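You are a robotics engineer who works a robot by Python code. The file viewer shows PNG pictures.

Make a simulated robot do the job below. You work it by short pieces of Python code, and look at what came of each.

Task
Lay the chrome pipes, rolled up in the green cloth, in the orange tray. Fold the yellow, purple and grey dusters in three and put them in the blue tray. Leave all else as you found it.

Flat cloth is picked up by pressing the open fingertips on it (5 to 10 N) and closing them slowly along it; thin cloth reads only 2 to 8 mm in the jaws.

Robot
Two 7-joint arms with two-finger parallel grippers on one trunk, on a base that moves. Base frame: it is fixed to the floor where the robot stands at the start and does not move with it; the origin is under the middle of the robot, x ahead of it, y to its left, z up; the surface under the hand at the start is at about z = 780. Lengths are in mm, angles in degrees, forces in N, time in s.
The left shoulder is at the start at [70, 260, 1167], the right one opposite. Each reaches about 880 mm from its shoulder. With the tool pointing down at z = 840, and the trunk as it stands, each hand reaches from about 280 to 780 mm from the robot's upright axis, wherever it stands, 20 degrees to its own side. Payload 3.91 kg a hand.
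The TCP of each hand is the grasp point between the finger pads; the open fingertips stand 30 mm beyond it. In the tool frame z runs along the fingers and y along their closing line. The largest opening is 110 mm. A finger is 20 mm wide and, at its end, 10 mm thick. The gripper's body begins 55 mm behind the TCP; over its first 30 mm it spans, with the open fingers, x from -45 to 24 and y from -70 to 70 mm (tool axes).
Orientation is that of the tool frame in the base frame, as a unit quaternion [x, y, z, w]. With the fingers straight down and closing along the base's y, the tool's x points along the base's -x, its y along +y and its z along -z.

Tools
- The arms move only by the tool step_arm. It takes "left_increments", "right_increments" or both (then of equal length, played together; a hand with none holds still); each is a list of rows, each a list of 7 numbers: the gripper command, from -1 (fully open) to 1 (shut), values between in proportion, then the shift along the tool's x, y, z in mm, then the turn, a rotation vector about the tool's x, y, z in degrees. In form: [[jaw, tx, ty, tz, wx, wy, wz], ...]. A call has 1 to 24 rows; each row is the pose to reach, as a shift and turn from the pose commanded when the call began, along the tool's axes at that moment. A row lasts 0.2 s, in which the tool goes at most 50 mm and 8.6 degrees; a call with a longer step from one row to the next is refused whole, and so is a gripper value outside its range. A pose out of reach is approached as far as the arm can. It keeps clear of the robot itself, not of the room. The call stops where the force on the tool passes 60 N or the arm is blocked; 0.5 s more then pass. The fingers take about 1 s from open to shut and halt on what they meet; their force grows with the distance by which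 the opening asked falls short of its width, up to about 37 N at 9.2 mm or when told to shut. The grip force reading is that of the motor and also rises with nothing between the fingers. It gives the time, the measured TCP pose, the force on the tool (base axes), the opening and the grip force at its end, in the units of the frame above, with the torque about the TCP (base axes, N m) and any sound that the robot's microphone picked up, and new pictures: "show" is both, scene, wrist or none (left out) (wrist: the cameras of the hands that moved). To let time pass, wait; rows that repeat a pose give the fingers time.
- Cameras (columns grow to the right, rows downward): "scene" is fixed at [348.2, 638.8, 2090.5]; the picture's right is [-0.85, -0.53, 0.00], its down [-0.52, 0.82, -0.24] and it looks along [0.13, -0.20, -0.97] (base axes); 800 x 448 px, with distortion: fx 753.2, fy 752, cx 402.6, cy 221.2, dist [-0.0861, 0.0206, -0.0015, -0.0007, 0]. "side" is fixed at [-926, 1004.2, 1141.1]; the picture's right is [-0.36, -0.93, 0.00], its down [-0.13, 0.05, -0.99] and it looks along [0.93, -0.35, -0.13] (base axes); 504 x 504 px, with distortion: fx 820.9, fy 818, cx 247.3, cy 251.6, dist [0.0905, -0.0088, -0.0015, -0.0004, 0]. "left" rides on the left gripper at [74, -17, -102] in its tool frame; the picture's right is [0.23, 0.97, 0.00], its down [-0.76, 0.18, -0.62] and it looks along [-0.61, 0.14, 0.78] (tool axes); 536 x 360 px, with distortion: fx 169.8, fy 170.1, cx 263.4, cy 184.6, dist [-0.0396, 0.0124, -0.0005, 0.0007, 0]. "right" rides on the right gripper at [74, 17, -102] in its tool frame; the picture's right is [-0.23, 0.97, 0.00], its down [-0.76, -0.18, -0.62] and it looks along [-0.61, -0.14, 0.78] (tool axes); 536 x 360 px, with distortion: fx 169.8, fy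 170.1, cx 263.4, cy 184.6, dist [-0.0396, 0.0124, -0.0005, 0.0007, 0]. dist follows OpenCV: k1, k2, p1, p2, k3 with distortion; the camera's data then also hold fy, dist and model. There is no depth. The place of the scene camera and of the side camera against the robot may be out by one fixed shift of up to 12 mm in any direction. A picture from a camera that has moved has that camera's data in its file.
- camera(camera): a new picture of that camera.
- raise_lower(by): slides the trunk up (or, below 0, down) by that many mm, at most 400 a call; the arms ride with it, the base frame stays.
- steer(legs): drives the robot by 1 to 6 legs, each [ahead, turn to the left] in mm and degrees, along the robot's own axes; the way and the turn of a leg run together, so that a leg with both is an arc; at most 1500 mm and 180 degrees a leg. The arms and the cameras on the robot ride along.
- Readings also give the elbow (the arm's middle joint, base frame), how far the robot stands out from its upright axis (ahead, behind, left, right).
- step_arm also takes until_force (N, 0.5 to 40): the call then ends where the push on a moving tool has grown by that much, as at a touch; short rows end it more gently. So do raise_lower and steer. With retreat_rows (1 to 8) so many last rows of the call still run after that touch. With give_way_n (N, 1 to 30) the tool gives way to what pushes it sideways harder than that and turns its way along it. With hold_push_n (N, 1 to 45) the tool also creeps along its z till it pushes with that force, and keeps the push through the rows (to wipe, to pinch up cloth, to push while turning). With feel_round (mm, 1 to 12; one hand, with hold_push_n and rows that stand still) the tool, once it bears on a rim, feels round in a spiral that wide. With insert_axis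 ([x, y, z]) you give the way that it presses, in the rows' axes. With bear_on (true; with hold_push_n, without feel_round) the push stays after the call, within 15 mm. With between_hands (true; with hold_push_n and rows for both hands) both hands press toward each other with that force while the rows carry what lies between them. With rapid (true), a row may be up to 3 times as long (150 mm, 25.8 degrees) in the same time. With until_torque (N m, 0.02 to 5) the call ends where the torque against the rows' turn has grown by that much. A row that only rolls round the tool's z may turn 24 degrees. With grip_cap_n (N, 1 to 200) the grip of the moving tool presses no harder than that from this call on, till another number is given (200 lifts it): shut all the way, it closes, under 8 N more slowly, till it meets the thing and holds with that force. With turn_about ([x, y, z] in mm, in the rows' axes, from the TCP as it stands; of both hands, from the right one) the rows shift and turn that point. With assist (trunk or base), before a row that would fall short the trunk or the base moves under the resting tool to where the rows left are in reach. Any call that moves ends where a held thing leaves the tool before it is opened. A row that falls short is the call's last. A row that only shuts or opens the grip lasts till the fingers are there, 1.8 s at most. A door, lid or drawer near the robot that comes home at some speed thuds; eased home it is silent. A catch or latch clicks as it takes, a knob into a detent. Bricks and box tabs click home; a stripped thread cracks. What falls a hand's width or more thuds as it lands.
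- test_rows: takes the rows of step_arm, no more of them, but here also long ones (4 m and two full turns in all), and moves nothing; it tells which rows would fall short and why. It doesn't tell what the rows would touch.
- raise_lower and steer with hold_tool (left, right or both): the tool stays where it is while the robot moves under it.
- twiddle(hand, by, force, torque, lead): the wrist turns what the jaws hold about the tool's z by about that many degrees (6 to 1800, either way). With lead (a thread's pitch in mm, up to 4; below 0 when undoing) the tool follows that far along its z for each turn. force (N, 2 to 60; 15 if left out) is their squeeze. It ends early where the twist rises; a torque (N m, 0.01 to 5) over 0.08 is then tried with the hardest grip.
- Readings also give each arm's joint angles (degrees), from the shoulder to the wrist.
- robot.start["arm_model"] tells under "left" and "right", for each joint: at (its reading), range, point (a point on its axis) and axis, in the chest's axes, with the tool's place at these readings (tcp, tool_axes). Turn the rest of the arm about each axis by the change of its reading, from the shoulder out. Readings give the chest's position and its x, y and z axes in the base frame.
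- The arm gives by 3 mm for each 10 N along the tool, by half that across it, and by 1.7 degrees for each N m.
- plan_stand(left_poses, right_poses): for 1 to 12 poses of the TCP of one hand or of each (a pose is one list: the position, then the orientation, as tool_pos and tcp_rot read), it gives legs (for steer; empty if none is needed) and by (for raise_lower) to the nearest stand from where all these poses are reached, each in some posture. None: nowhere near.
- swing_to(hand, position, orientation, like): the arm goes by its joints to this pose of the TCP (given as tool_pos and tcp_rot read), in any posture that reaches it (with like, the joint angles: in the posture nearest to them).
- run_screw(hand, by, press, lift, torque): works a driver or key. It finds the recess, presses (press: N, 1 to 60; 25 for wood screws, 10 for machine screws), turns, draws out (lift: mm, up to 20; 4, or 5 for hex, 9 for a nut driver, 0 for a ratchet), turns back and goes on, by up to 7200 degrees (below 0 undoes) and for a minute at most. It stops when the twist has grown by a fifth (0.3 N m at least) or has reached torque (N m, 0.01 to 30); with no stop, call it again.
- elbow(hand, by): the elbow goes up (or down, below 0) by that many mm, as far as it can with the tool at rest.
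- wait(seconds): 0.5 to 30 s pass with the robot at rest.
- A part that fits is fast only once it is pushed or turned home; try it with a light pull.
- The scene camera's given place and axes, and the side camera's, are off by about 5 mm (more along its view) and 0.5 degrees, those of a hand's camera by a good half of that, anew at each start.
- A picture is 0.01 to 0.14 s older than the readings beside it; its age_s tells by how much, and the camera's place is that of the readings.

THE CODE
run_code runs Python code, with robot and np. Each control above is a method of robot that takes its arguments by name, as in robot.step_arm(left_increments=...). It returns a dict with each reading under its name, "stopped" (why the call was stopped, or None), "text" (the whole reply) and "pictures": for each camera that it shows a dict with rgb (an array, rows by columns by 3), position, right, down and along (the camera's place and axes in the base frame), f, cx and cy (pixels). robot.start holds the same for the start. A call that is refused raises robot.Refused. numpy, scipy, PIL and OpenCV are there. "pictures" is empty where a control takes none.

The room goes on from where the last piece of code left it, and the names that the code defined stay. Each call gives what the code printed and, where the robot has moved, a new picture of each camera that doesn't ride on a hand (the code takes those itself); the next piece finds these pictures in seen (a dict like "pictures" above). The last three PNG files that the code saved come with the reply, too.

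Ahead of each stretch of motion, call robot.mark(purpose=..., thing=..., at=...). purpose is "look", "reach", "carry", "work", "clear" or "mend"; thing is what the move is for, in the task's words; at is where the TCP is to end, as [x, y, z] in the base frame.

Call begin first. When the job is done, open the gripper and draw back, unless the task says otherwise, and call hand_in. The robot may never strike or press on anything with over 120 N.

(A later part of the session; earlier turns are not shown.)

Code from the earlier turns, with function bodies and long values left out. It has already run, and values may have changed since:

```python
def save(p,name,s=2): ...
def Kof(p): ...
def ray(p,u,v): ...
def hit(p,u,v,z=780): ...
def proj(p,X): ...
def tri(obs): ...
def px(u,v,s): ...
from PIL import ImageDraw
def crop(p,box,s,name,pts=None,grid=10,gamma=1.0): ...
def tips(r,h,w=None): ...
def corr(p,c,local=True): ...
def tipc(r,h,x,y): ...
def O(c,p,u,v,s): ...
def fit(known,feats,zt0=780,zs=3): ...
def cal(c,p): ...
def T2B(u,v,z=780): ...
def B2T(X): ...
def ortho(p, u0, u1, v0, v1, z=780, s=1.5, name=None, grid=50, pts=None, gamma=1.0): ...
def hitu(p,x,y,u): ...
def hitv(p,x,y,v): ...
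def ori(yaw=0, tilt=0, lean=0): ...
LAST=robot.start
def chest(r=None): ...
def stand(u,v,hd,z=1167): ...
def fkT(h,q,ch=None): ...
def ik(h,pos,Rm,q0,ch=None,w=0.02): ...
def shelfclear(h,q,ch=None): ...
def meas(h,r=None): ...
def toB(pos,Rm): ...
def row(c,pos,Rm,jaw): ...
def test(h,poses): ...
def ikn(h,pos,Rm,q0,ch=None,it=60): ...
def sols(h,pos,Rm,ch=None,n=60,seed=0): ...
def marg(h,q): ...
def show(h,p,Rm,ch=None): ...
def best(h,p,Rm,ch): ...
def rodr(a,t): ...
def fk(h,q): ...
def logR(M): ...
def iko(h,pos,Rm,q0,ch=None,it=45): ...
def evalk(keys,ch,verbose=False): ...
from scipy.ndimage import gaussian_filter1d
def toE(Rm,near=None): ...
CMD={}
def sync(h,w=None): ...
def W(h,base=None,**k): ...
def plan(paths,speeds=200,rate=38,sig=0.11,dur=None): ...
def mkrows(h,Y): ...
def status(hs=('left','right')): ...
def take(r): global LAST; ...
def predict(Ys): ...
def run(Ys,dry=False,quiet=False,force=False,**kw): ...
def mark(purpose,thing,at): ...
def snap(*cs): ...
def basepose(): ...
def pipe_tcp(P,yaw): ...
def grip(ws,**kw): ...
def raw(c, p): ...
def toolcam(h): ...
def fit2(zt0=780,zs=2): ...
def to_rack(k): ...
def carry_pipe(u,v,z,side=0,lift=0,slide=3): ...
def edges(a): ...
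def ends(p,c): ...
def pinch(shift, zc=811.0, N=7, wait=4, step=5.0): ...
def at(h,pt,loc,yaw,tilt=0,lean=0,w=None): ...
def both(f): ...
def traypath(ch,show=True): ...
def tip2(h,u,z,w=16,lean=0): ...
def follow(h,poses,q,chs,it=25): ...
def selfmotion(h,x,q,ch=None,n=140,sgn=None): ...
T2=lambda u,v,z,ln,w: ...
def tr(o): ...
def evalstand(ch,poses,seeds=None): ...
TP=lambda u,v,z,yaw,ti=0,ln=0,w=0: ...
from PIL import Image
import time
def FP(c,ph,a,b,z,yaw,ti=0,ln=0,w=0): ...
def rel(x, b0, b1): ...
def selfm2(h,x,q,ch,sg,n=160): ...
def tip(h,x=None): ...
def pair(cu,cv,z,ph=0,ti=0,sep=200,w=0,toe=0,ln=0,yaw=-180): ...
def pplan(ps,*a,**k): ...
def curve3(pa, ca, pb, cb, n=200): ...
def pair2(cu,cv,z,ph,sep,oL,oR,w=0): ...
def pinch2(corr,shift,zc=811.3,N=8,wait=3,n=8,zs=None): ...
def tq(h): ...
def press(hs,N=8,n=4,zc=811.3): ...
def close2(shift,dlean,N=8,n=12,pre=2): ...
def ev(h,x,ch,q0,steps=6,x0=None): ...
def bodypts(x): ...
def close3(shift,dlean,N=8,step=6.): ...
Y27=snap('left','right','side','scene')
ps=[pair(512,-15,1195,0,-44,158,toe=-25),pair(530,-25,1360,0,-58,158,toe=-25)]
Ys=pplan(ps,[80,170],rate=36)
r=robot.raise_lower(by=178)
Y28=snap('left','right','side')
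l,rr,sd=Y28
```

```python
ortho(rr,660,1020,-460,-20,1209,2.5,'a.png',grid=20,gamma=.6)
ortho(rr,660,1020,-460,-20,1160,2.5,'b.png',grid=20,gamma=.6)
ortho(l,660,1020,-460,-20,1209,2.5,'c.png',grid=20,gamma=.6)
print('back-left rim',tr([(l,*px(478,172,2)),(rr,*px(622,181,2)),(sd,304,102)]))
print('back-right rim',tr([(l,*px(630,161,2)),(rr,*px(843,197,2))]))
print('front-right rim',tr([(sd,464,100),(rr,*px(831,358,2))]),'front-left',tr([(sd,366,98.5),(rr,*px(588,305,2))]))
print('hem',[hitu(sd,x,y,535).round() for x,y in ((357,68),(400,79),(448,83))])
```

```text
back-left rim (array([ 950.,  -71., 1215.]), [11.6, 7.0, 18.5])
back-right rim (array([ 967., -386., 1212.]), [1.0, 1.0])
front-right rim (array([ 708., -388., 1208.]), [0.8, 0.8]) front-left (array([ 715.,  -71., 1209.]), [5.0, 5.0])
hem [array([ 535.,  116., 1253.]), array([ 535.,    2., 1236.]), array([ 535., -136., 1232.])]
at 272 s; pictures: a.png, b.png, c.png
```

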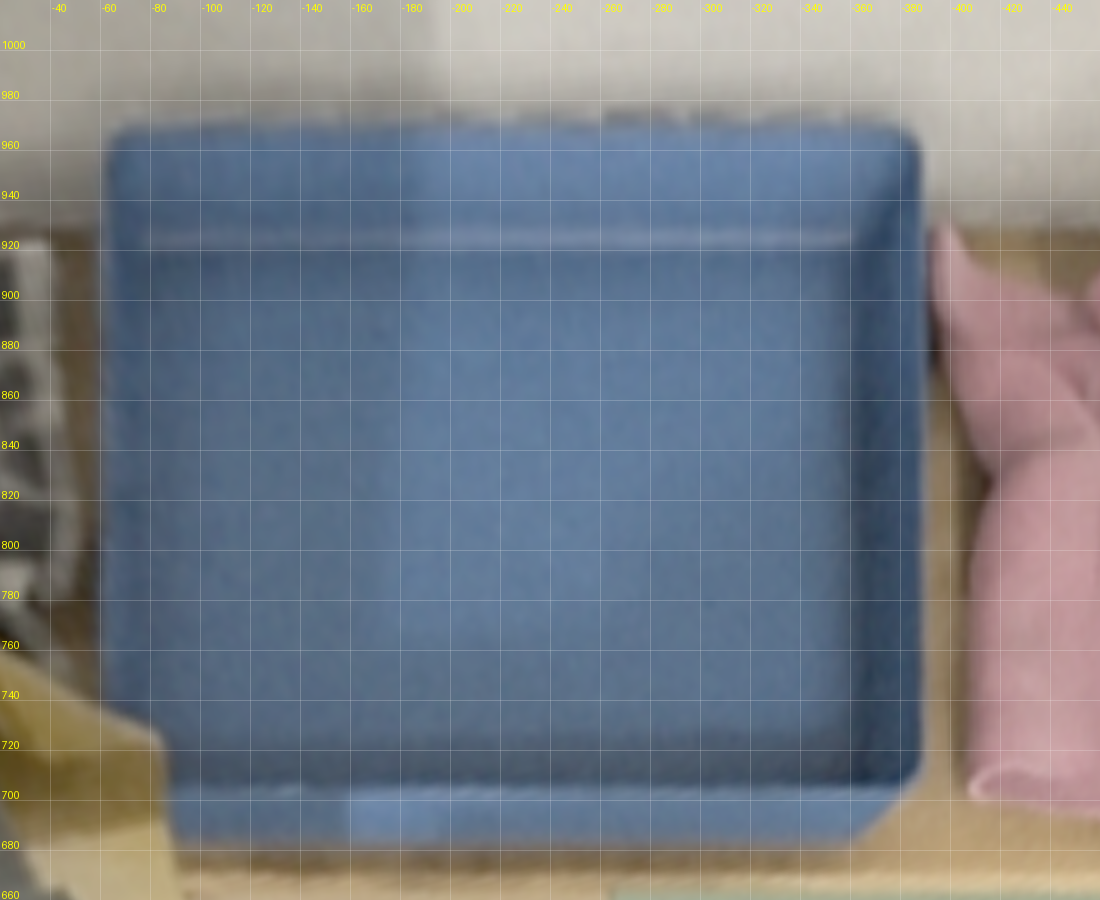

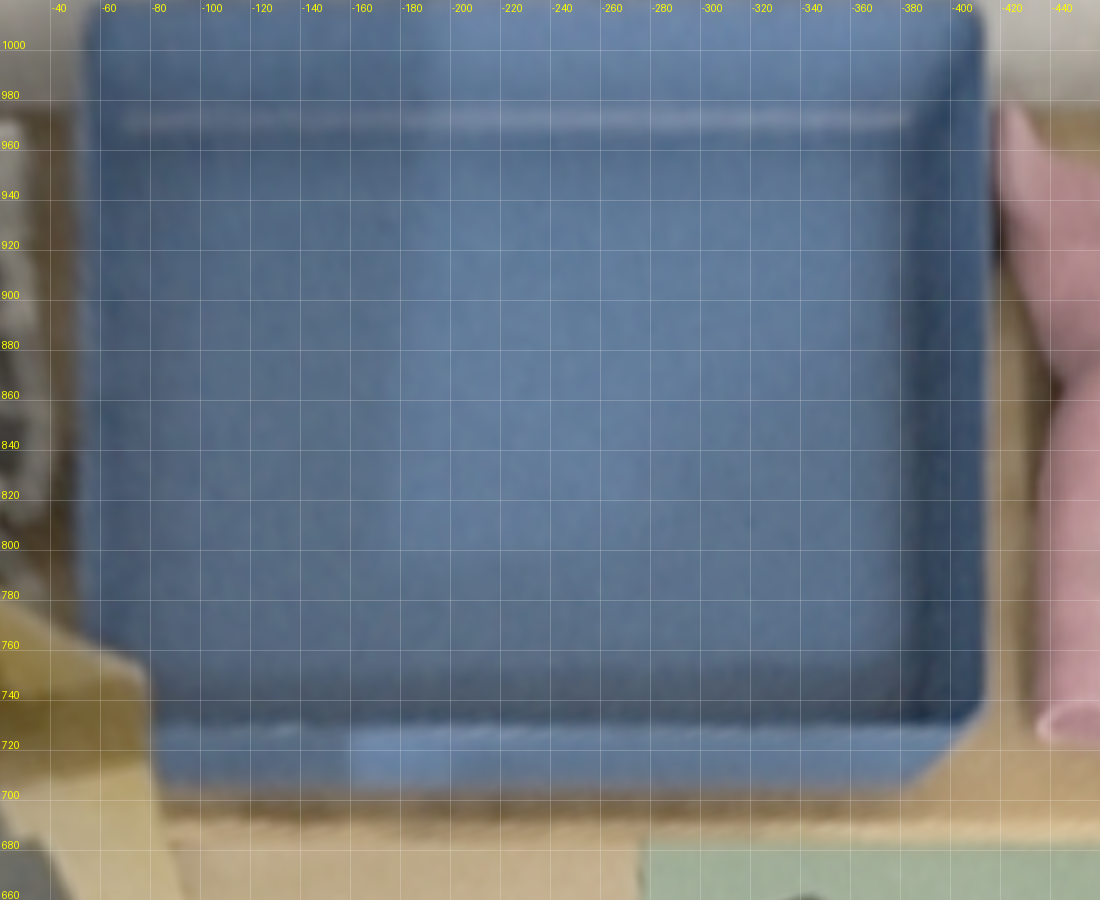

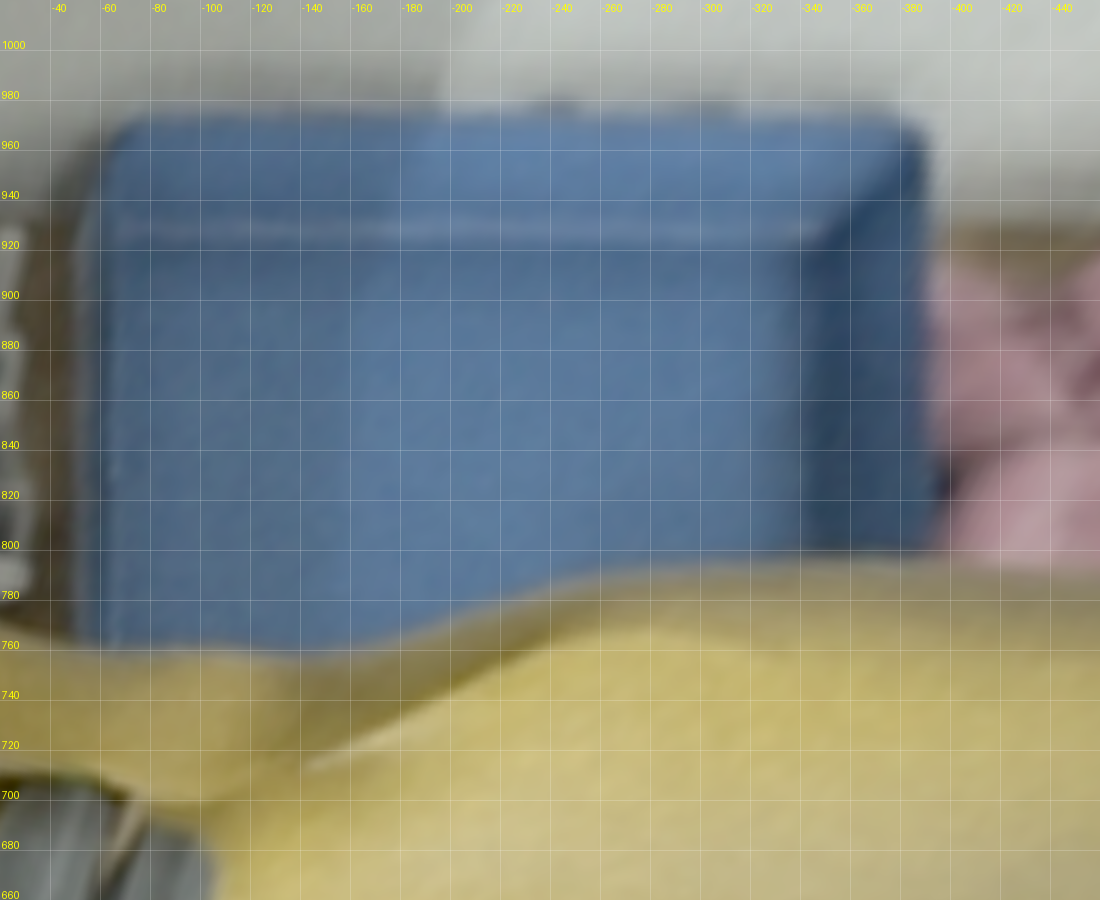

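```python
def chain(path,dur,n=16,s=22.4,lb=13.,mu=.27,dt=5e-4,wall=None,snapN=12):
    # path: list of (u,z) of the held row above the floor; node 0 is held. mm, s; unit mass per node
    path=np.array(path,float);T=np.r_[0,np.cumsum(dur)]
    X=np.c_[np.full(n+1,path[0,0]),path[0,1]-s*np.arange(n+1)];X[:,0]+=np.linspace(0,1,n+1)**3*4;V=np.zeros_like(X)
    g=9810.;kb=g/s*lb**3/s;ks=1.2e6;out=[];N=int((T[-1]+.4)/dt)
    tt=np.arange(N)*dt;H=np.c_[np.interp(tt,T,path[:,0]),np.interp(tt,T,path[:,1])];H=gaussian_filter1d(H,.11/dt,axis=0,mode='nearest')
    marks=set((np.r_[T[1:],T[-1]+.39]/dt).astype(int))
    for k in range(N):
        E=X[1:]-X[:-1];L=np.hypot(E[:,0],E[:,1]);D=E/L[:,None];F=np.zeros_like(X);F[:,1]-=g
        f=(ks*(L-s)+200*((V[1:]-V[:-1])*D).sum(1))[:,None]*D;F[:-1]+=f;F[1:]-=f
        th=np.arctan2(D[:-1,0]*D[1:,1]-D[:-1,1]*D[1:,0],(D[:-1]*D[1:]).sum(1));M=kb*th;Nn=np.c_[-D[:,1],D[:,0]]/L[:,None]
        a=M[:,None]*Nn[1:];b=M[:,None]*Nn[:-1];F[2:]-=a;F[1:-1]+=a+b;F[:-2]-=b
        V=(V+F*dt)*(1-6*dt);c=X[:,1]+V[:,1]*dt<0
        j=np.where(c,-X[:,1]/dt-V[:,1],0);V[:,1]+=j;V[:,0]-=np.clip(V[:,0],-mu*j,mu*j)
        X=X+V*dt;X[0]=H[k];V[0]=(H[k]-H[k-1])/dt if k else 0
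        if k in marks: out.append(X.copy())
    return out
def drawchains(res,name):
    im=Image.new('RGB',(420*len(res),620),'white');d=ImageDraw.Draw(im)
    for i,(o,lab) in enumerate(res):
        for u in range(-50,200,25): d.line([420*i+110+u*1.5,0,420*i+110+u*1.5,600],fill=(230,230,230));d.text((420*i+104+u*1.5,604),str(u),fill='black')
        for k,X in enumerate(o):
            P=[(420*i+110+x*1.5,595-z*1.5) for x,z in X];d.line(P,fill=(200,0,0) if k==len(o)-1 else (120,120,200),width=2 if k==len(o)-1 else 1)
        d.text((420*i+10,5),lab,fill='black')
    im.save(name)
def folds(X):
    u=X[::-1,0];i=u[:10].argmin();j=i+u[i:].argmax();return np.round([u[0],u[i],u[j],u[-1]]),(i,j),round(X[:,1].max())
res=[]
path=[(130,365),(112,335),(-12,240),(20,205),(137,115),(110,85),(22,5)]
for lb in (9,13,18):
    o=chain(path,[.4,1.3,.45,1.2,.4,1.2],lb=lb);res.append((o,str(lb)));print(lb,folds(o[-1]))
drawchains(res,'a.png')
```

```text
9 (array([118., -39.,  51.,  22.]), (np.int64(7), np.int64(11)), 12)
13 (array([149.,  -8., 104.,  22.]), (np.int64(7), np.int64(12)), 12)
18 (array([145., -12.,  99.,  22.]), (np.int64(7), np.int64(12)), 15)
at 272 s; pictures: a.png
```

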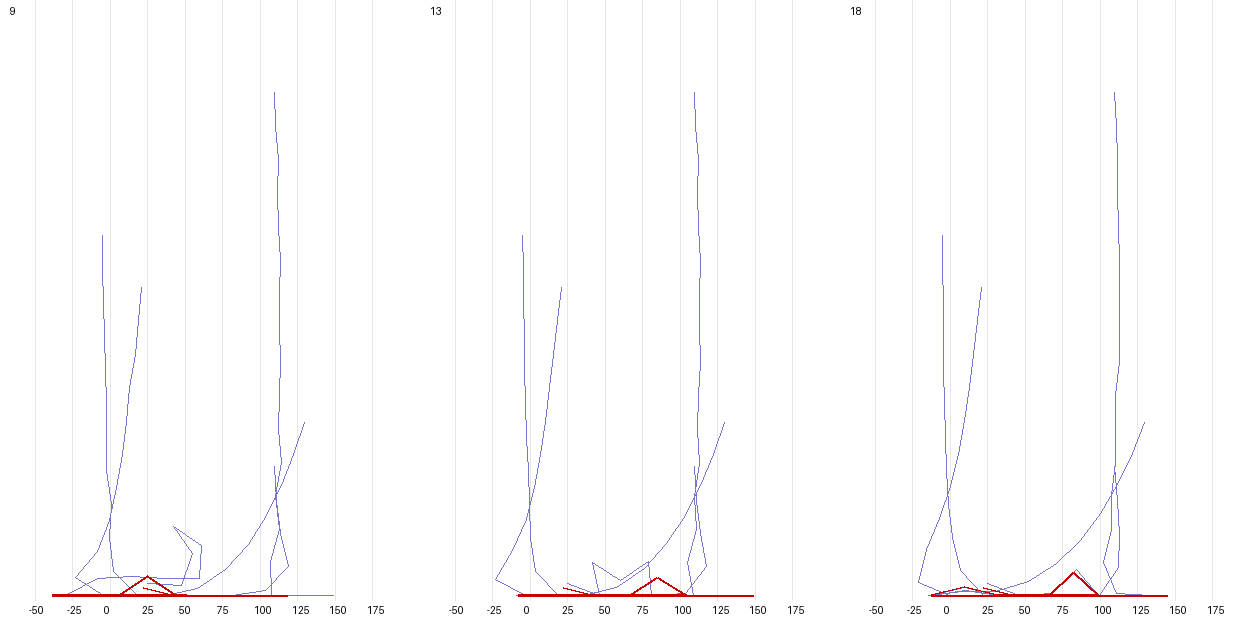

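```python
def chainB(paths,Ln,lb,mu,n=14,speed=130.,dt=1e-3,keep=False):
    B=len(paths);s=(Ln/n)[:,None];g=9810.;kb=g*lb[:,None]**3/s**2;ks=2.5e5
    seg=np.linalg.norm(np.diff(paths,axis=1),axis=2)/speed;T=np.c_[np.zeros(B),np.cumsum(seg,1)]+.2
    N=int((T.max()+.5)/dt);tt=np.arange(0,N*dt+.02,.02)
    H=np.stack([np.stack([np.interp(tt,T[b],paths[b,:,j]) for j in (0,1)],1) for b in range(B)]);H=gaussian_filter1d(H,.13/.02,axis=1,mode='nearest')
    x=H[:,0,0][:,None]+np.linspace(0,1,n+1)**3*3;z=H[:,0,1][:,None]-s*np.arange(n+1);vx=np.zeros_like(x);vz=vx.copy();ext=np.zeros((B,2))+[999,-999];out=[]
    for k in range(N):
        ex=x[:,1:]-x[:,:-1];ez=z[:,1:]-z[:,:-1];L=np.sqrt(ex*ex+ez*ez);dx=ex/L;dz=ez/L
        f=ks*(L-s)+150*((vx[:,1:]-vx[:,:-1])*dx+(vz[:,1:]-vz[:,:-1])*dz);fx=f*dx;fz=f*dz
        M=kb*np.arctan2(dx[:,:-1]*dz[:,1:]-dz[:,:-1]*dx[:,1:],dx[:,:-1]*dx[:,1:]+dz[:,:-1]*dz[:,1:]);Q=np.zeros_like(L);Q[:,1:]+=M;Q[:,:-1]-=M;Q/=L
        fx-=Q*dz;fz+=Q*dx
        vx[:,:-1]+=fx*dt;vx[:,1:]-=fx*dt;vz[:,:-1]+=fz*dt;vz[:,1:]-=fz*dt;vz-=g*dt;vx*=1-5*dt;vz*=1-5*dt
        j=np.maximum(-z/dt-vz,0);vz+=j;m=mu[:,None]*j;vx-=np.clip(vx,-m,m);x+=vx*dt;z+=vz*dt
        i=k//20;a=(k%20)/20;h=H[:,i]*(1-a)+H[:,i+1]*a;x[:,0]=h[:,0];z[:,0]=h[:,1];vx[:,0]=(H[:,i+1,0]-H[:,i,0])/.02;vz[:,0]=(H[:,i+1,1]-H[:,i,1])/.02
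        if k%50==0:
            ext[:,0]=np.minimum(ext[:,0],np.where(z<45,x,999).min(1));ext[:,1]=np.maximum(ext[:,1],np.where(z<45,x,-999).max(1))
        if keep and k%400==0: out.append(np.stack([x,z],2).copy())
    out.append(np.stack([x,z],2));return out,ext
def zcost(X,ext):
    n=X.shape[1]-1;m=320*(1-np.arange(n+1)/n);ideal=np.where(m<127,127-m,np.where(m<254,m-127,381-m));e=X[:,:,0]-ideal
    return np.sqrt((e**2).mean(1))+.15*X[:,:,1].max(1)+.3*np.maximum(ext[:,1]-137,0)+.3*np.maximum(-10-ext[:,0],0)
rng=np.random.default_rng(0);t0=time.time()
mean=np.array([125,100,295,10,235,50,205,140,95,120,50.]);sd_=np.array([12,15,12,18,15,25,15,12,15,15,12.])
mk=lambda p:np.array([[p[0],340],[p[1],p[2]],[p[3],p[4]],[p[5],p[6]],[p[7],p[8]],[p[9],p[10]],[61,12]])
V_=np.array([(a,b,c) for a in (312,320,328) for b in (10,14,18) for c in (.3,)]+[(316,12,.45),(324,16,.45)])
for gen in range(9):
    P=mean+sd_*rng.standard_normal((40,len(mean)));P[0]=mean;P[:,7]=np.minimum(P[:,7],148)
    paths=np.repeat(np.array([mk(p) for p in P]),len(V_),0);vv=np.tile(V_,(len(P),1))
    o,ext=chainB(paths,vv[:,0],vv[:,1],vv[:,2]);c=zcost(o[-1],ext).reshape(len(P),-1).mean(1);el=P[np.argsort(c)[:8]]
    print(gen,c[0].round(1),c.min().round(1),round(time.time()-t0));mean=el.mean(0);sd_=.5*sd_+.5*el.std(0)+.5
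    if time.time()-t0>80:break
print(mk(mean).round());ZP=mk(mean)
o,ext=chainB(np.repeat(ZP[None],len(V_),0),V_[:,0],V_[:,1],V_[:,2],keep=True)
for i in range(len(V_)): print(V_[i],folds(o[-1][i]),ext[i].round())
drawchains([([X[i] for X in o],str(V_[i])) for i in (3,4,5)],'a.png')
```

```text
0 21.2 15.0 2
1 18.2 15.1 4
2 17.6 15.9 6
3 16.6 14.5 8
4 15.4 14.3 10
5 14.6 14.4 13
6 13.8 13.8 15
7 14.3 13.9 17
8 14.7 14.4 19
[[139. 340.]
 [ 90. 313.]
 [  2. 231.]
 [ 50. 170.]
 [144.  95.]
 [113.  57.]
 [ 61.  12.]]
[312.   10.    0.3] (array([105.,  -7., 126.,  61.]), (np.int64(5), np.int64(11)), 12) [ -7. 141.]
[312.   14.    0.3] (array([120.,   8., 120.,  61.]), (np.int64(5), np.int64(10)), 20) [-15. 143.]
[312.   18.    0.3] (array([119.,   8., 120.,  61.]), (np.int64(5), np.int64(10)), 22) [-14. 143.]
[320.   10.    0.3] (array([138.,   1., 115.,  61.]), (np.int64(6), np.int64(11)), 15) [ -9. 141.]
[320.   14.    0.3] (array([136.,  -1., 114.,  61.]), (np.int64(6), np.int64(11)), 16) [ -8. 141.]
[320.   18.    0.3] (array([133.,  -4., 110.,  61.]), (np.int64(6), np.int64(11)), 22) [ -6. 141.]
[328.   10.    0.3] (array([136.,  -4., 113.,  61.]), (np.int64(6), np.int64(11)), 17) [ -4. 141.]
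[328.   14.    0.3] (array([137.,  -3., 114.,  61.]), (np.int64(6), np.int64(11)), 17) [ -3. 141.]
[328.   18.    0.3] (array([139.,   1., 119.,  61.]), (np.int64(6), np.int64(11)), 14) [ -5. 141.]
[316.    12.     0.45] (array([130.,  -6., 107.,  61.]), (np.int64(6), np.int64(11)), 18) [ -8. 141.]
[324.    16.     0.45] (array([137.,  -2., 114.,  61.]), (np.int64(6), np.int64(11)), 16) [ -2. 141.]
at 272 s; pictures: a.png
```

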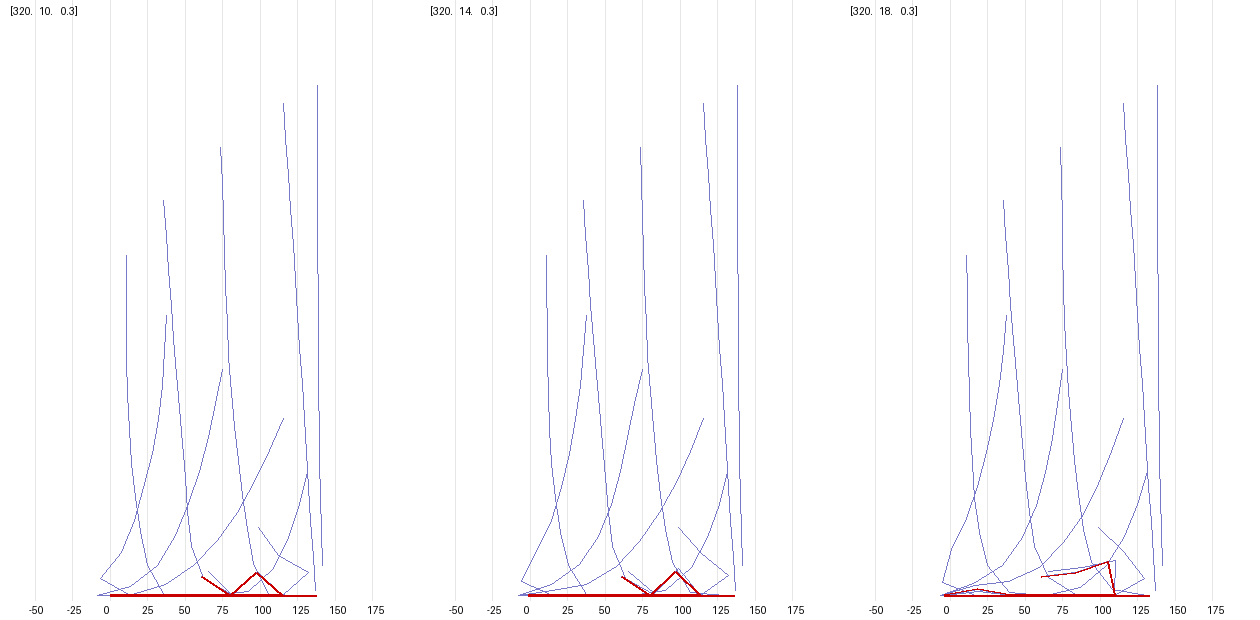

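```python
sc=snap('scene')[0]
print('BL',tr([(sd,357,68),(sc,481,52)]))
bp=basepose();mark('carry','yellow duster',rel(CMD['left'],bp,(222,126,-30)))
r=robot.steer(legs=[[184,-10]]);take(r);print(r['stopped'],basepose())
for h in CMD: CMD[h]=rel(CMD[h],bp,basepose())
status();print(CMD)
Y29=snap('left','right','side','scene');l,rr,sd,sc=Y29
save(l,'a.png');save(rr,'b.png');crop(sd,(280,0,504,140),5,'c.png',gamma=.8)
```

```text
BL (array([ 541.,  113., 1253.]), [1.7, 1.7])
stopped in leg 1: the robot was blocked (base on something outside, ahead, 0.03 m up); the commanded pose is now the measured one [ 65.02 202.2  -20.31]
left at [ 512.69   58.44 1553.1 ] [-205.66  -58.19    0.56] w 2.1 gf 33.7 F [-0.09 -2.45 -0.5 ] q [156, 6, -100, 119, -74, 0, 21] shelf (407, 'body')
right at [ 514.39 -119.8  1552.1 ] [-155.39  -58.14   -0.37] w 2.1 gf 36.6 F [-0.76  3.18  0.  ] q [130, 46, -87, 116, -55, 6, -48] shelf (407, 'body')
{'left': array([ 514.76,   58.68, 1553.9 , -205.5 ,  -58.  ,    0.  ,    0.  ]), 'right': array([ 513.19, -120.81, 1553.9 , -155.5 ,  -58.  ,    0.  ,    0.  ])}
at 276 s; pictures: scene, side, a.png, b.png, c.png
```

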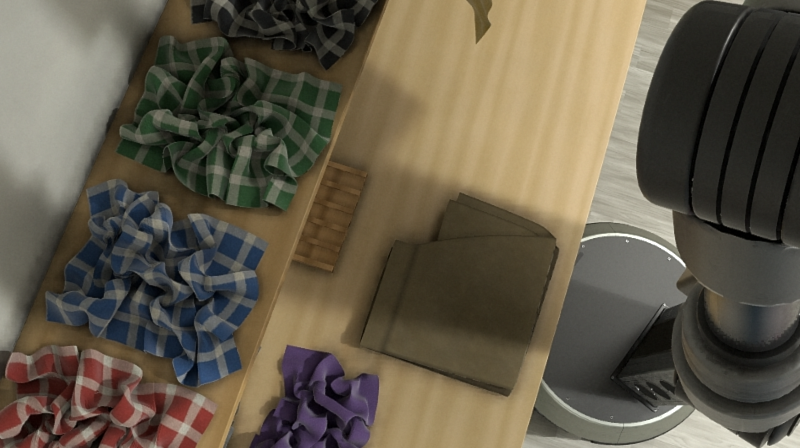

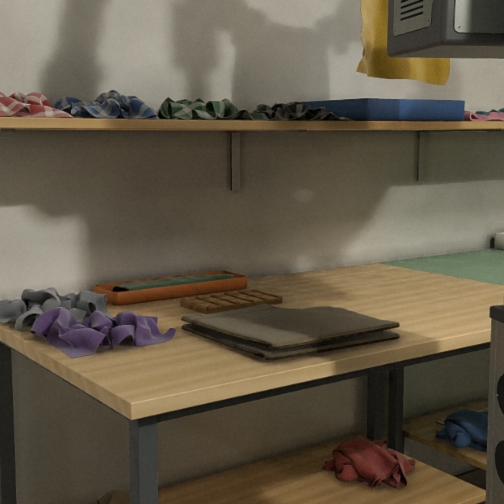

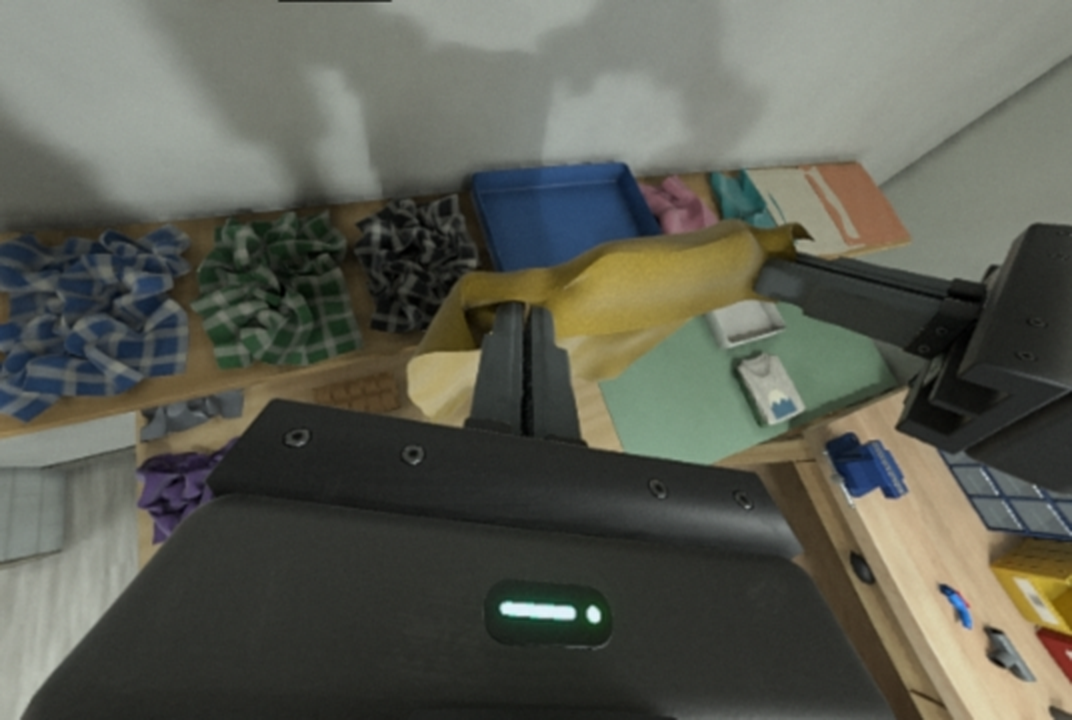

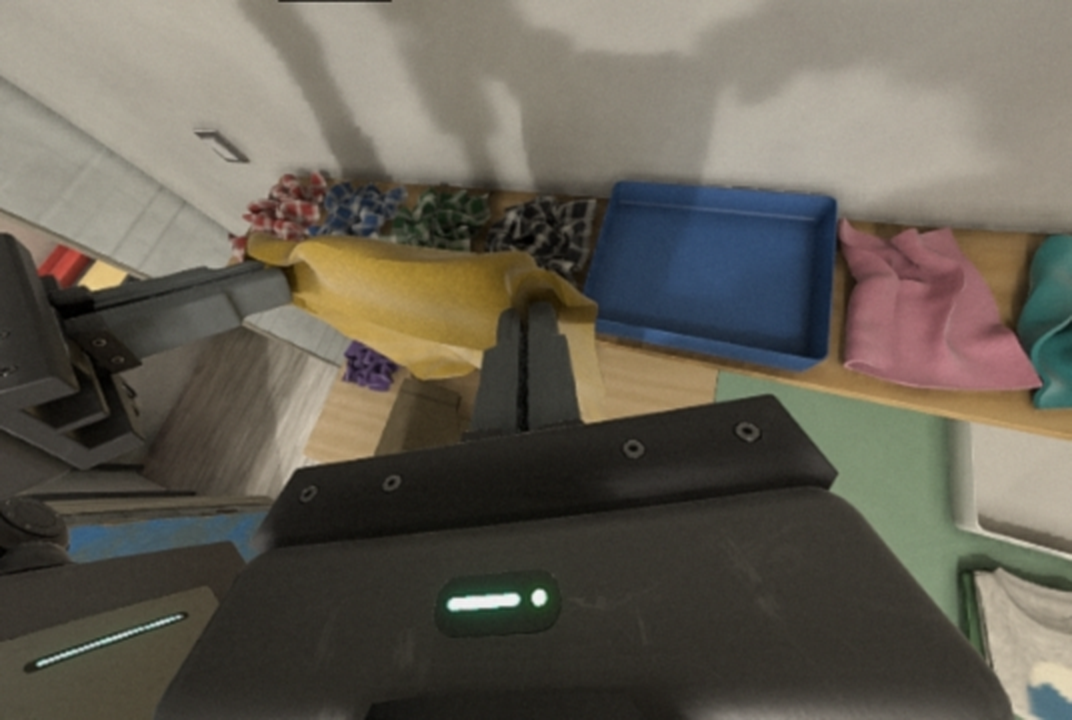

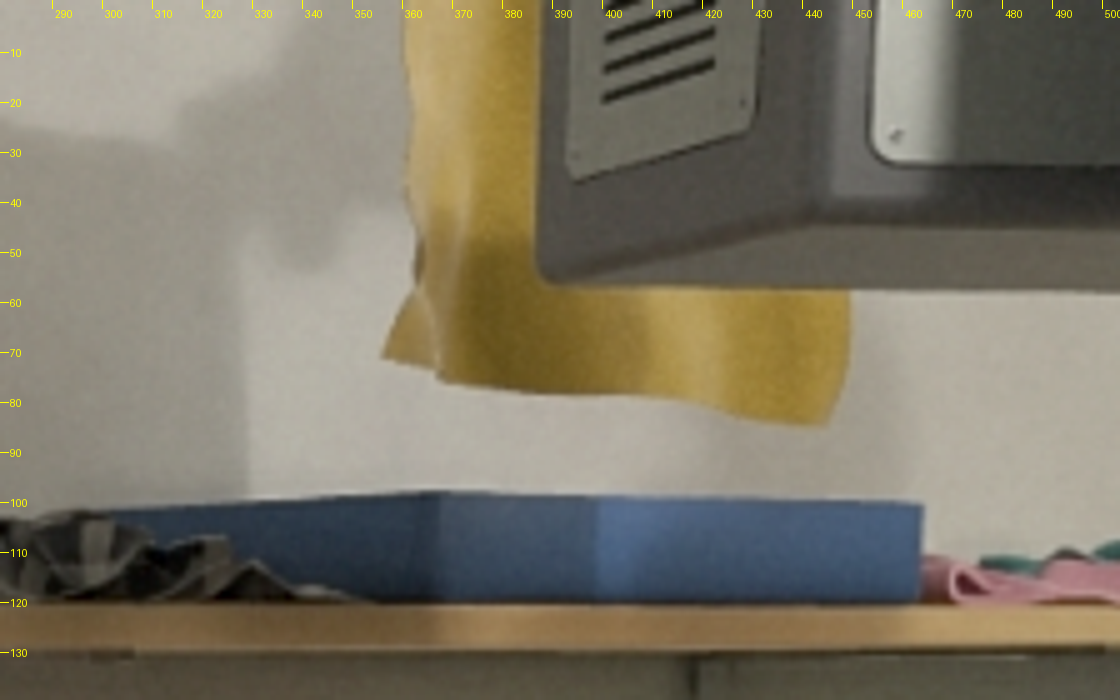

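```python
print(LAST['text'][-400:])
def Epose(Eu,Ez,cv,ti,sep=150,toe=-20):
    a=np.radians(-ti);return pair(Eu-38*np.cos(a)*np.cos(np.radians(toe)),cv,Ez-38*np.sin(a),0,ti,sep,toe=toe)
for st in ((125,-60,-9),(140,-65,-9),(140,-65,-12),(155,-65,-10)):
  ch=stand(*st,1425);s=''
  for eu,ez,ti in ((955,1510,-60),(822,1391,-45),(968,1255,-50),(968,1255,-40),(872,1185,-22),(765,1185,-12)):
        P=Epose(eu,ez,-230,ti);o=[]
        for h in P:
            x=P[h];q,e=iko(h,x[:3],ori(*x[3:6]),[110,20,-115,90,-50,0,0],ch);o.append((marg(h,q) if e<1 else -99,int(q[3])))
        s+=' | L%d/%d R%d/%d'%(*o[0],*o[1])
  print(st,s)
```

```text
trunk travel left (down, up): [-936.0, 4.0]
robot x, y, heading: [14.5, 211.9, -6.4]
stands out: [560.0, 280.0, 340.0, 580.0]
chest position: [16.0, 209.8, 1426.0]
chest axes: [[0.9935, -0.1135, -0.0013], [0.1135, 0.9935, 0.0002], [0.0013, -0.0003, 1.0]]
stops so far: 1
stopped in leg 1: the robot was blocked (base on something outside, ahead, 0.03 m up); the commanded pose is now the measured one
(125, -60, -9)  | L27/56 R40/53 | L27/90 R35/93 | L28/54 R39/50 | L19/39 R30/36 | L18/52 R29/57 | L19/75 R26/83
(140, -65, -9)  | L29/62 R42/60 | L27/94 R34/97 | L30/60 R41/57 | L23/48 R34/45 | L20/60 R29/63 | L20/80 R26/88
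(140, -65, -12)  | L31/68 R37/54 | L26/97 R36/93 | L35/66 R35/51 | L28/55 R26/37 | L25/66 R29/57 | L24/85 R26/84
(155, -65, -10)  | L30/69 R42/64 | L26/98 R34/99 | L33/67 R42/61 | L26/57 R35/51 | L23/67 R29/67 | L22/86 R26/91
at 276 s; pictures: none, as the robot has not moved
```

```python
bp=basepose();mark('carry','yellow duster',rel(CMD['left'],bp,(127,-50,-11)))
r=robot.steer(legs=[[0,float(-95-bp[2])],[153,0],[136,84]]);take(r);print(r['stopped'],basepose())
for h in CMD: CMD[h]=rel(CMD[h],bp,basepose())
status();print(CMD)
Y30=snap('left','right','side','scene');l,rr,sd,sc=Y30
save(l,'a.png');save(rr,'b.png');crop(sd,(280,0,504,140),5,'c.png',gamma=.8)
```

```text
None [123.83 -52.82 -12.41]
left at [ 588.16 -130.14 1554.  ] [-197.48  -58.23    0.51] w 2.1 gf 33.6 F [ 0.29 -1.31 -0.4 ] q [155, 6, -100, 119, -74, 0, 21] shelf (378, 'body')
right at [ 615.13 -306.19 1553.2 ] [-147.27  -58.1    -0.26] w 2.1 gf 36.3 F [-1.12  2.13  0.2 ] q [130, 46, -87, 116, -55, 6, -48] shelf (362, 'body')
{'left': array([ 589.02, -133.16, 1553.9 , -197.6 ,  -58.  ,    0.  ,    0.  ]), 'right': array([ 612.14, -311.17, 1553.9 , -147.6 ,  -58.  ,    0.  ,    0.  ])}
at 293 s; pictures: scene, side, a.png, b.png, c.png
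```

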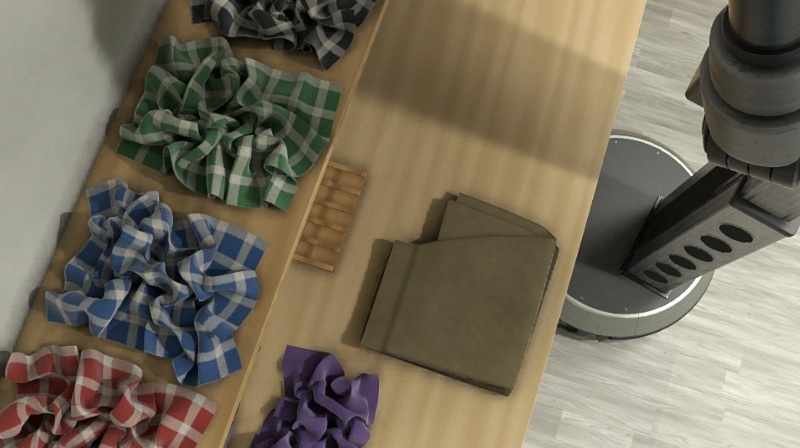

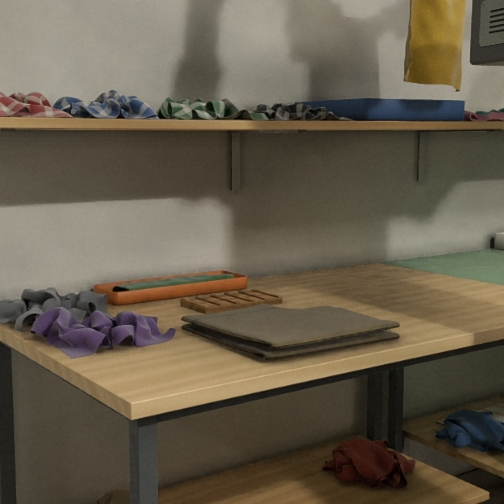

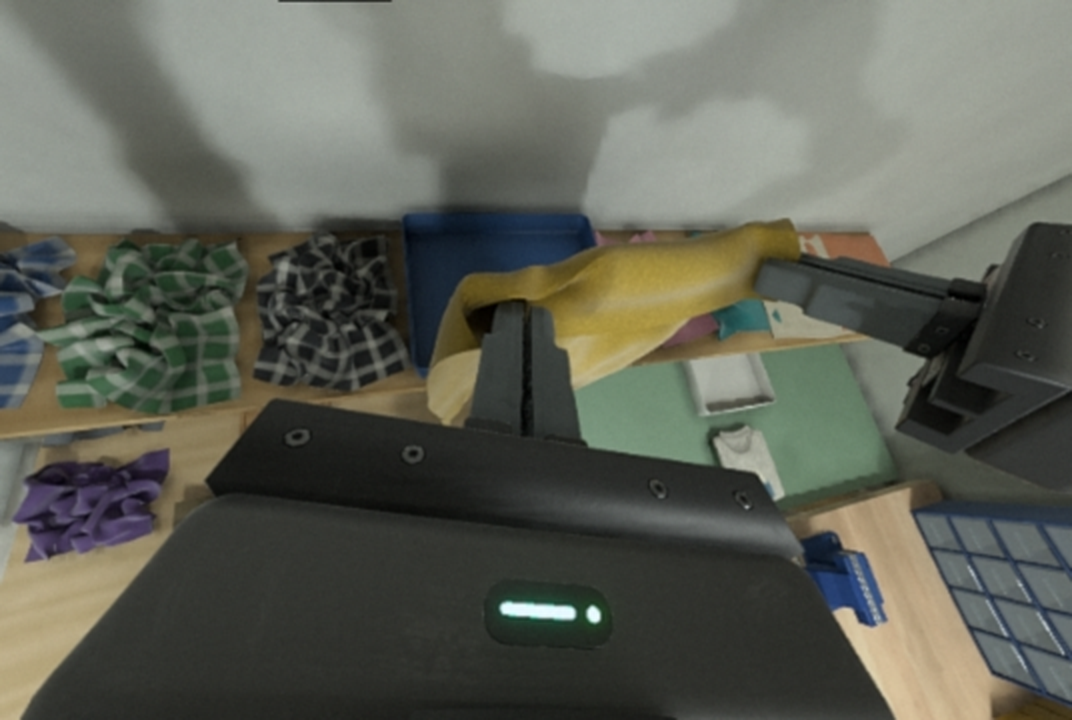

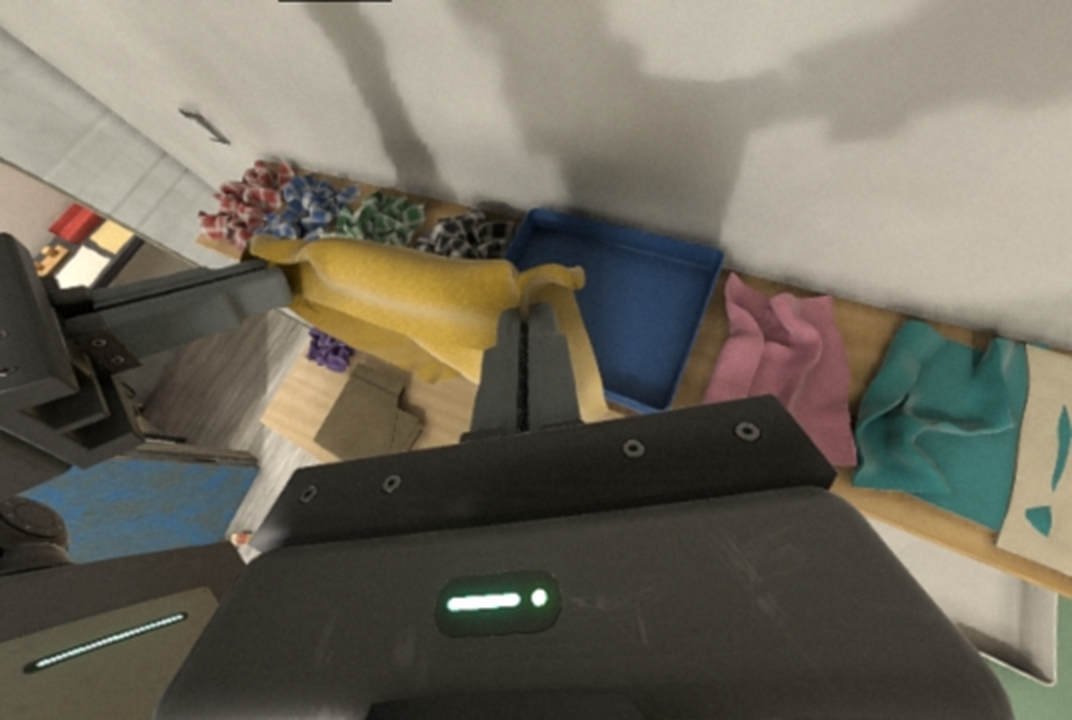

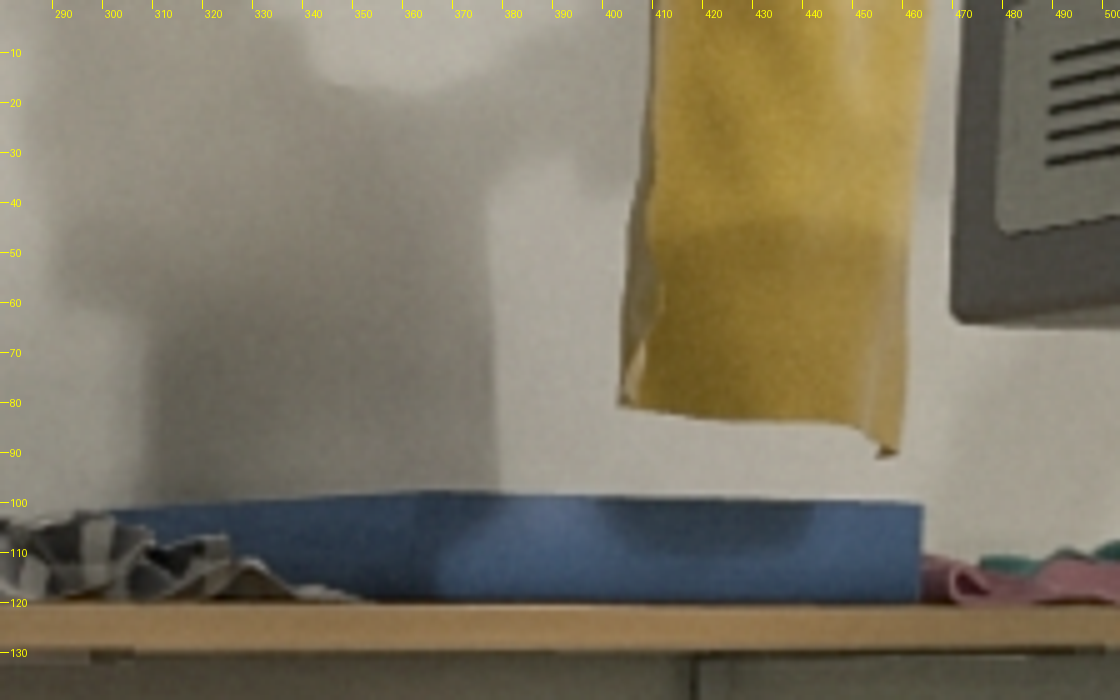

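```python
Y30=snap('left','right','side','scene');l,rr,sd,sc=Y30
crop(l,(200,110,410,220),6,'a.png',gamma=.7);crop(rr,(110,110,320,220),6,'b.png',gamma=.7);crop(sd,(380,0,480,110),7,'c.png',gamma=.8)
for h in CMD:
    p,Rm=meas(h);print(h,p+Rm[:,2]*30)
print([hitu(sd,403.5,80,u).round() for u in (580,610,640)],[hitu(sd,457,91,u).round() for u in (600,630,660)])
for x,y in ((221,211),(215,196),(286,194),(320,178)): print('L',B2T(hit(l,x,y,1245)).round())
for x,y in ((303,208),(216,190),(239,190),(180,172)): print('R',B2T(hit(rr,x,y,1240)).round())
```

```text
left [ 612.45 -137.93 1538.2 ]
right [ 636.51 -292.35 1537.35]
[array([ 580.,  -54., 1239.]), array([ 610.,  -84., 1241.]), array([ 640., -115., 1244.])] [array([ 600., -239., 1221.]), array([ 630., -273., 1223.]), array([ 660., -308., 1226.])]
L [ 623.  -96. 1245.]
L [ 663.  -86. 1245.]
L [ 644. -274. 1245.]
L [ 679. -392. 1245.]
R [ 664. -321. 1240.]
R [ 616.  -75. 1240.]
R [ 643. -141. 1240.]
R [ 621.   74. 1240.]
at 295 s; pictures: a.png, b.png, c.png
```

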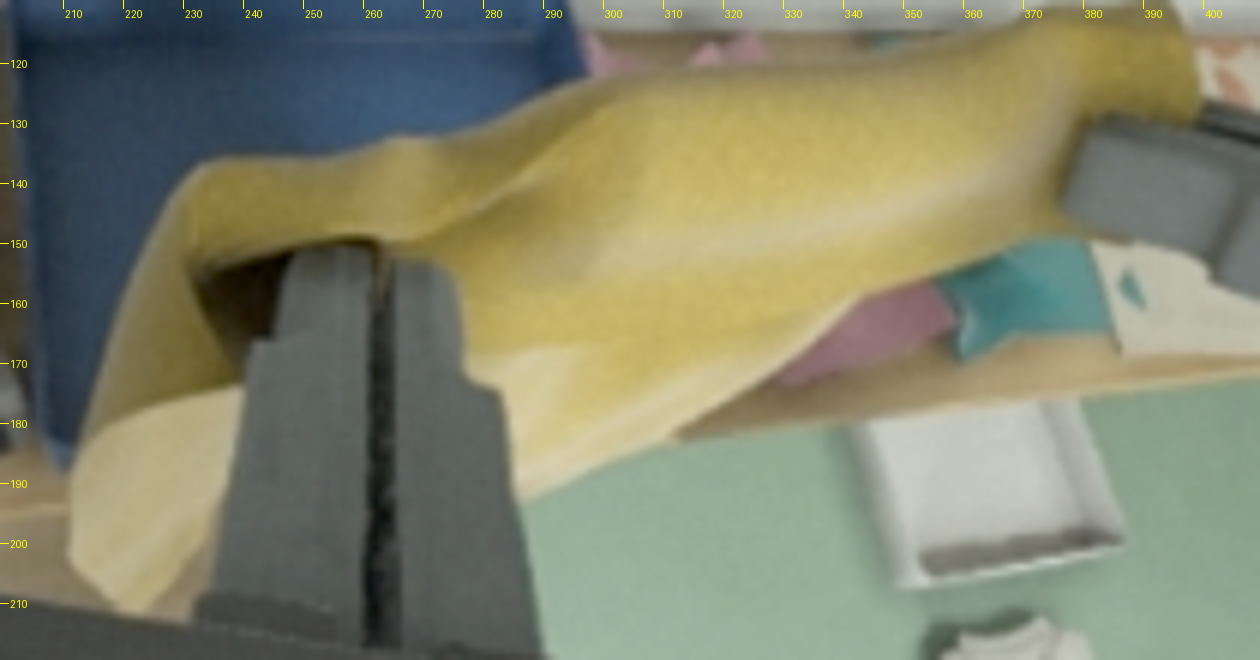

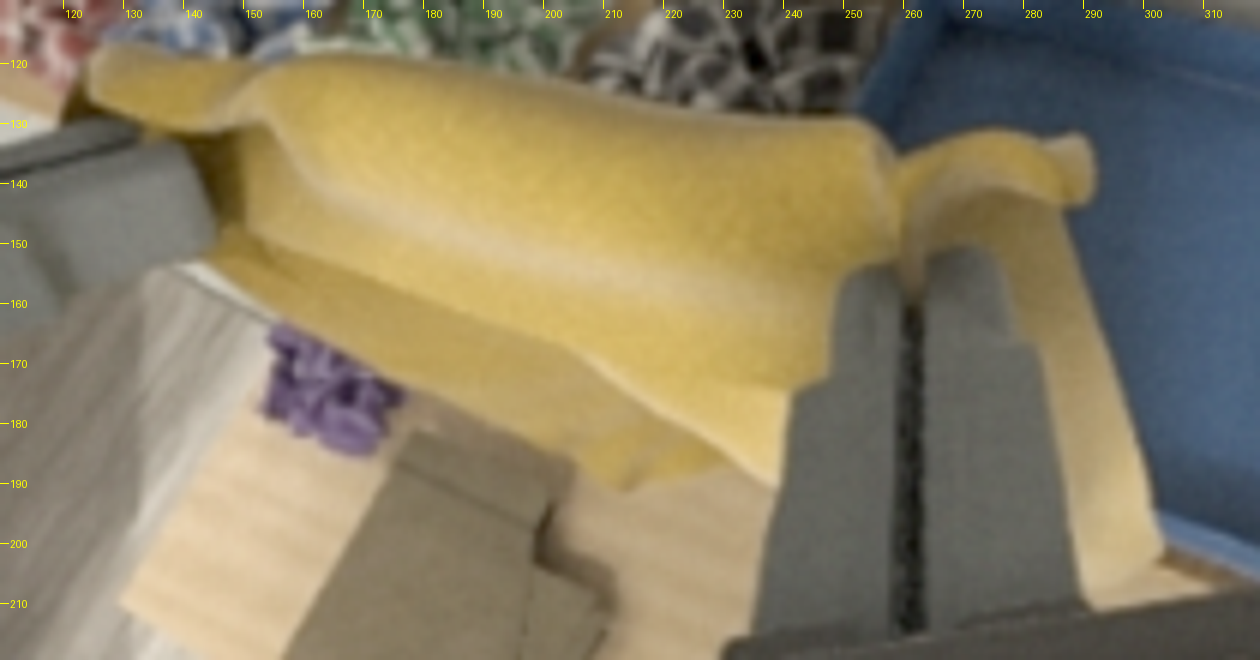

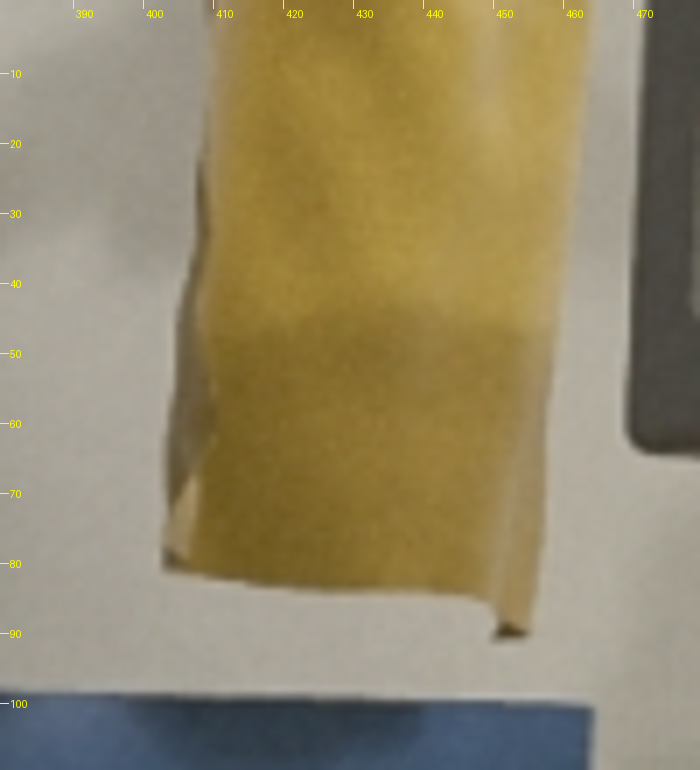

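```python
sync('left',0);sync('right',0)
N0=803;FL=1161;CV=-240
ps=[Epose(800,1576,-232,-58,153),Epose(925,1572,CV,-58,153),Epose(N0+130,FL+358,CV,-58,153)]
Ys=pplan(ps,[125,115,70],sig=.2)
run(Ys,dry=True)
mark('carry','yellow duster',Ys['left'][-1]);run(Ys)
time.sleep(2)
Y31=snap('left','right','side');l,rr,sd=Y31
crop(l,(150,90,420,230),4,'a.png',gamma=.6);crop(rr,(110,90,380,230),4,'b.png',gamma=.6);crop(sd,(280,0,504,140),5,'c.png',gamma=.8)
```

```text
predict left 20 rows; shelf (294, 'body') (294, 'body') margin 12 end q [ 123.    6. -108.   64.  -55.  -10.  -37.]
 predict right 20 rows; shelf (294, 'body') (294, 'body') margin 29 end q [ 116.   15. -101.   53.  -43.   11.  -71.]
  every row is in reach
left at [ 891.1  -154.49 1502.  ] [-199.97  -58.01    0.05] w 2.1 gf 33.6 F [ 0.   0.  -0.2] q [127, 4, -118, 66, -49, -5, -30] shelf (293, 'body')
right at [ 890.52 -324.85 1502.8 ] [-159.92  -58.2    -0.11] w 2.1 gf 37.1 F [-0.71  1.31  0.4 ] q [115, 15, -99, 53, -44, 10, -72] shelf (294, 'body')
at 300 s; pictures: scene, side, a.png, b.png, c.png
```

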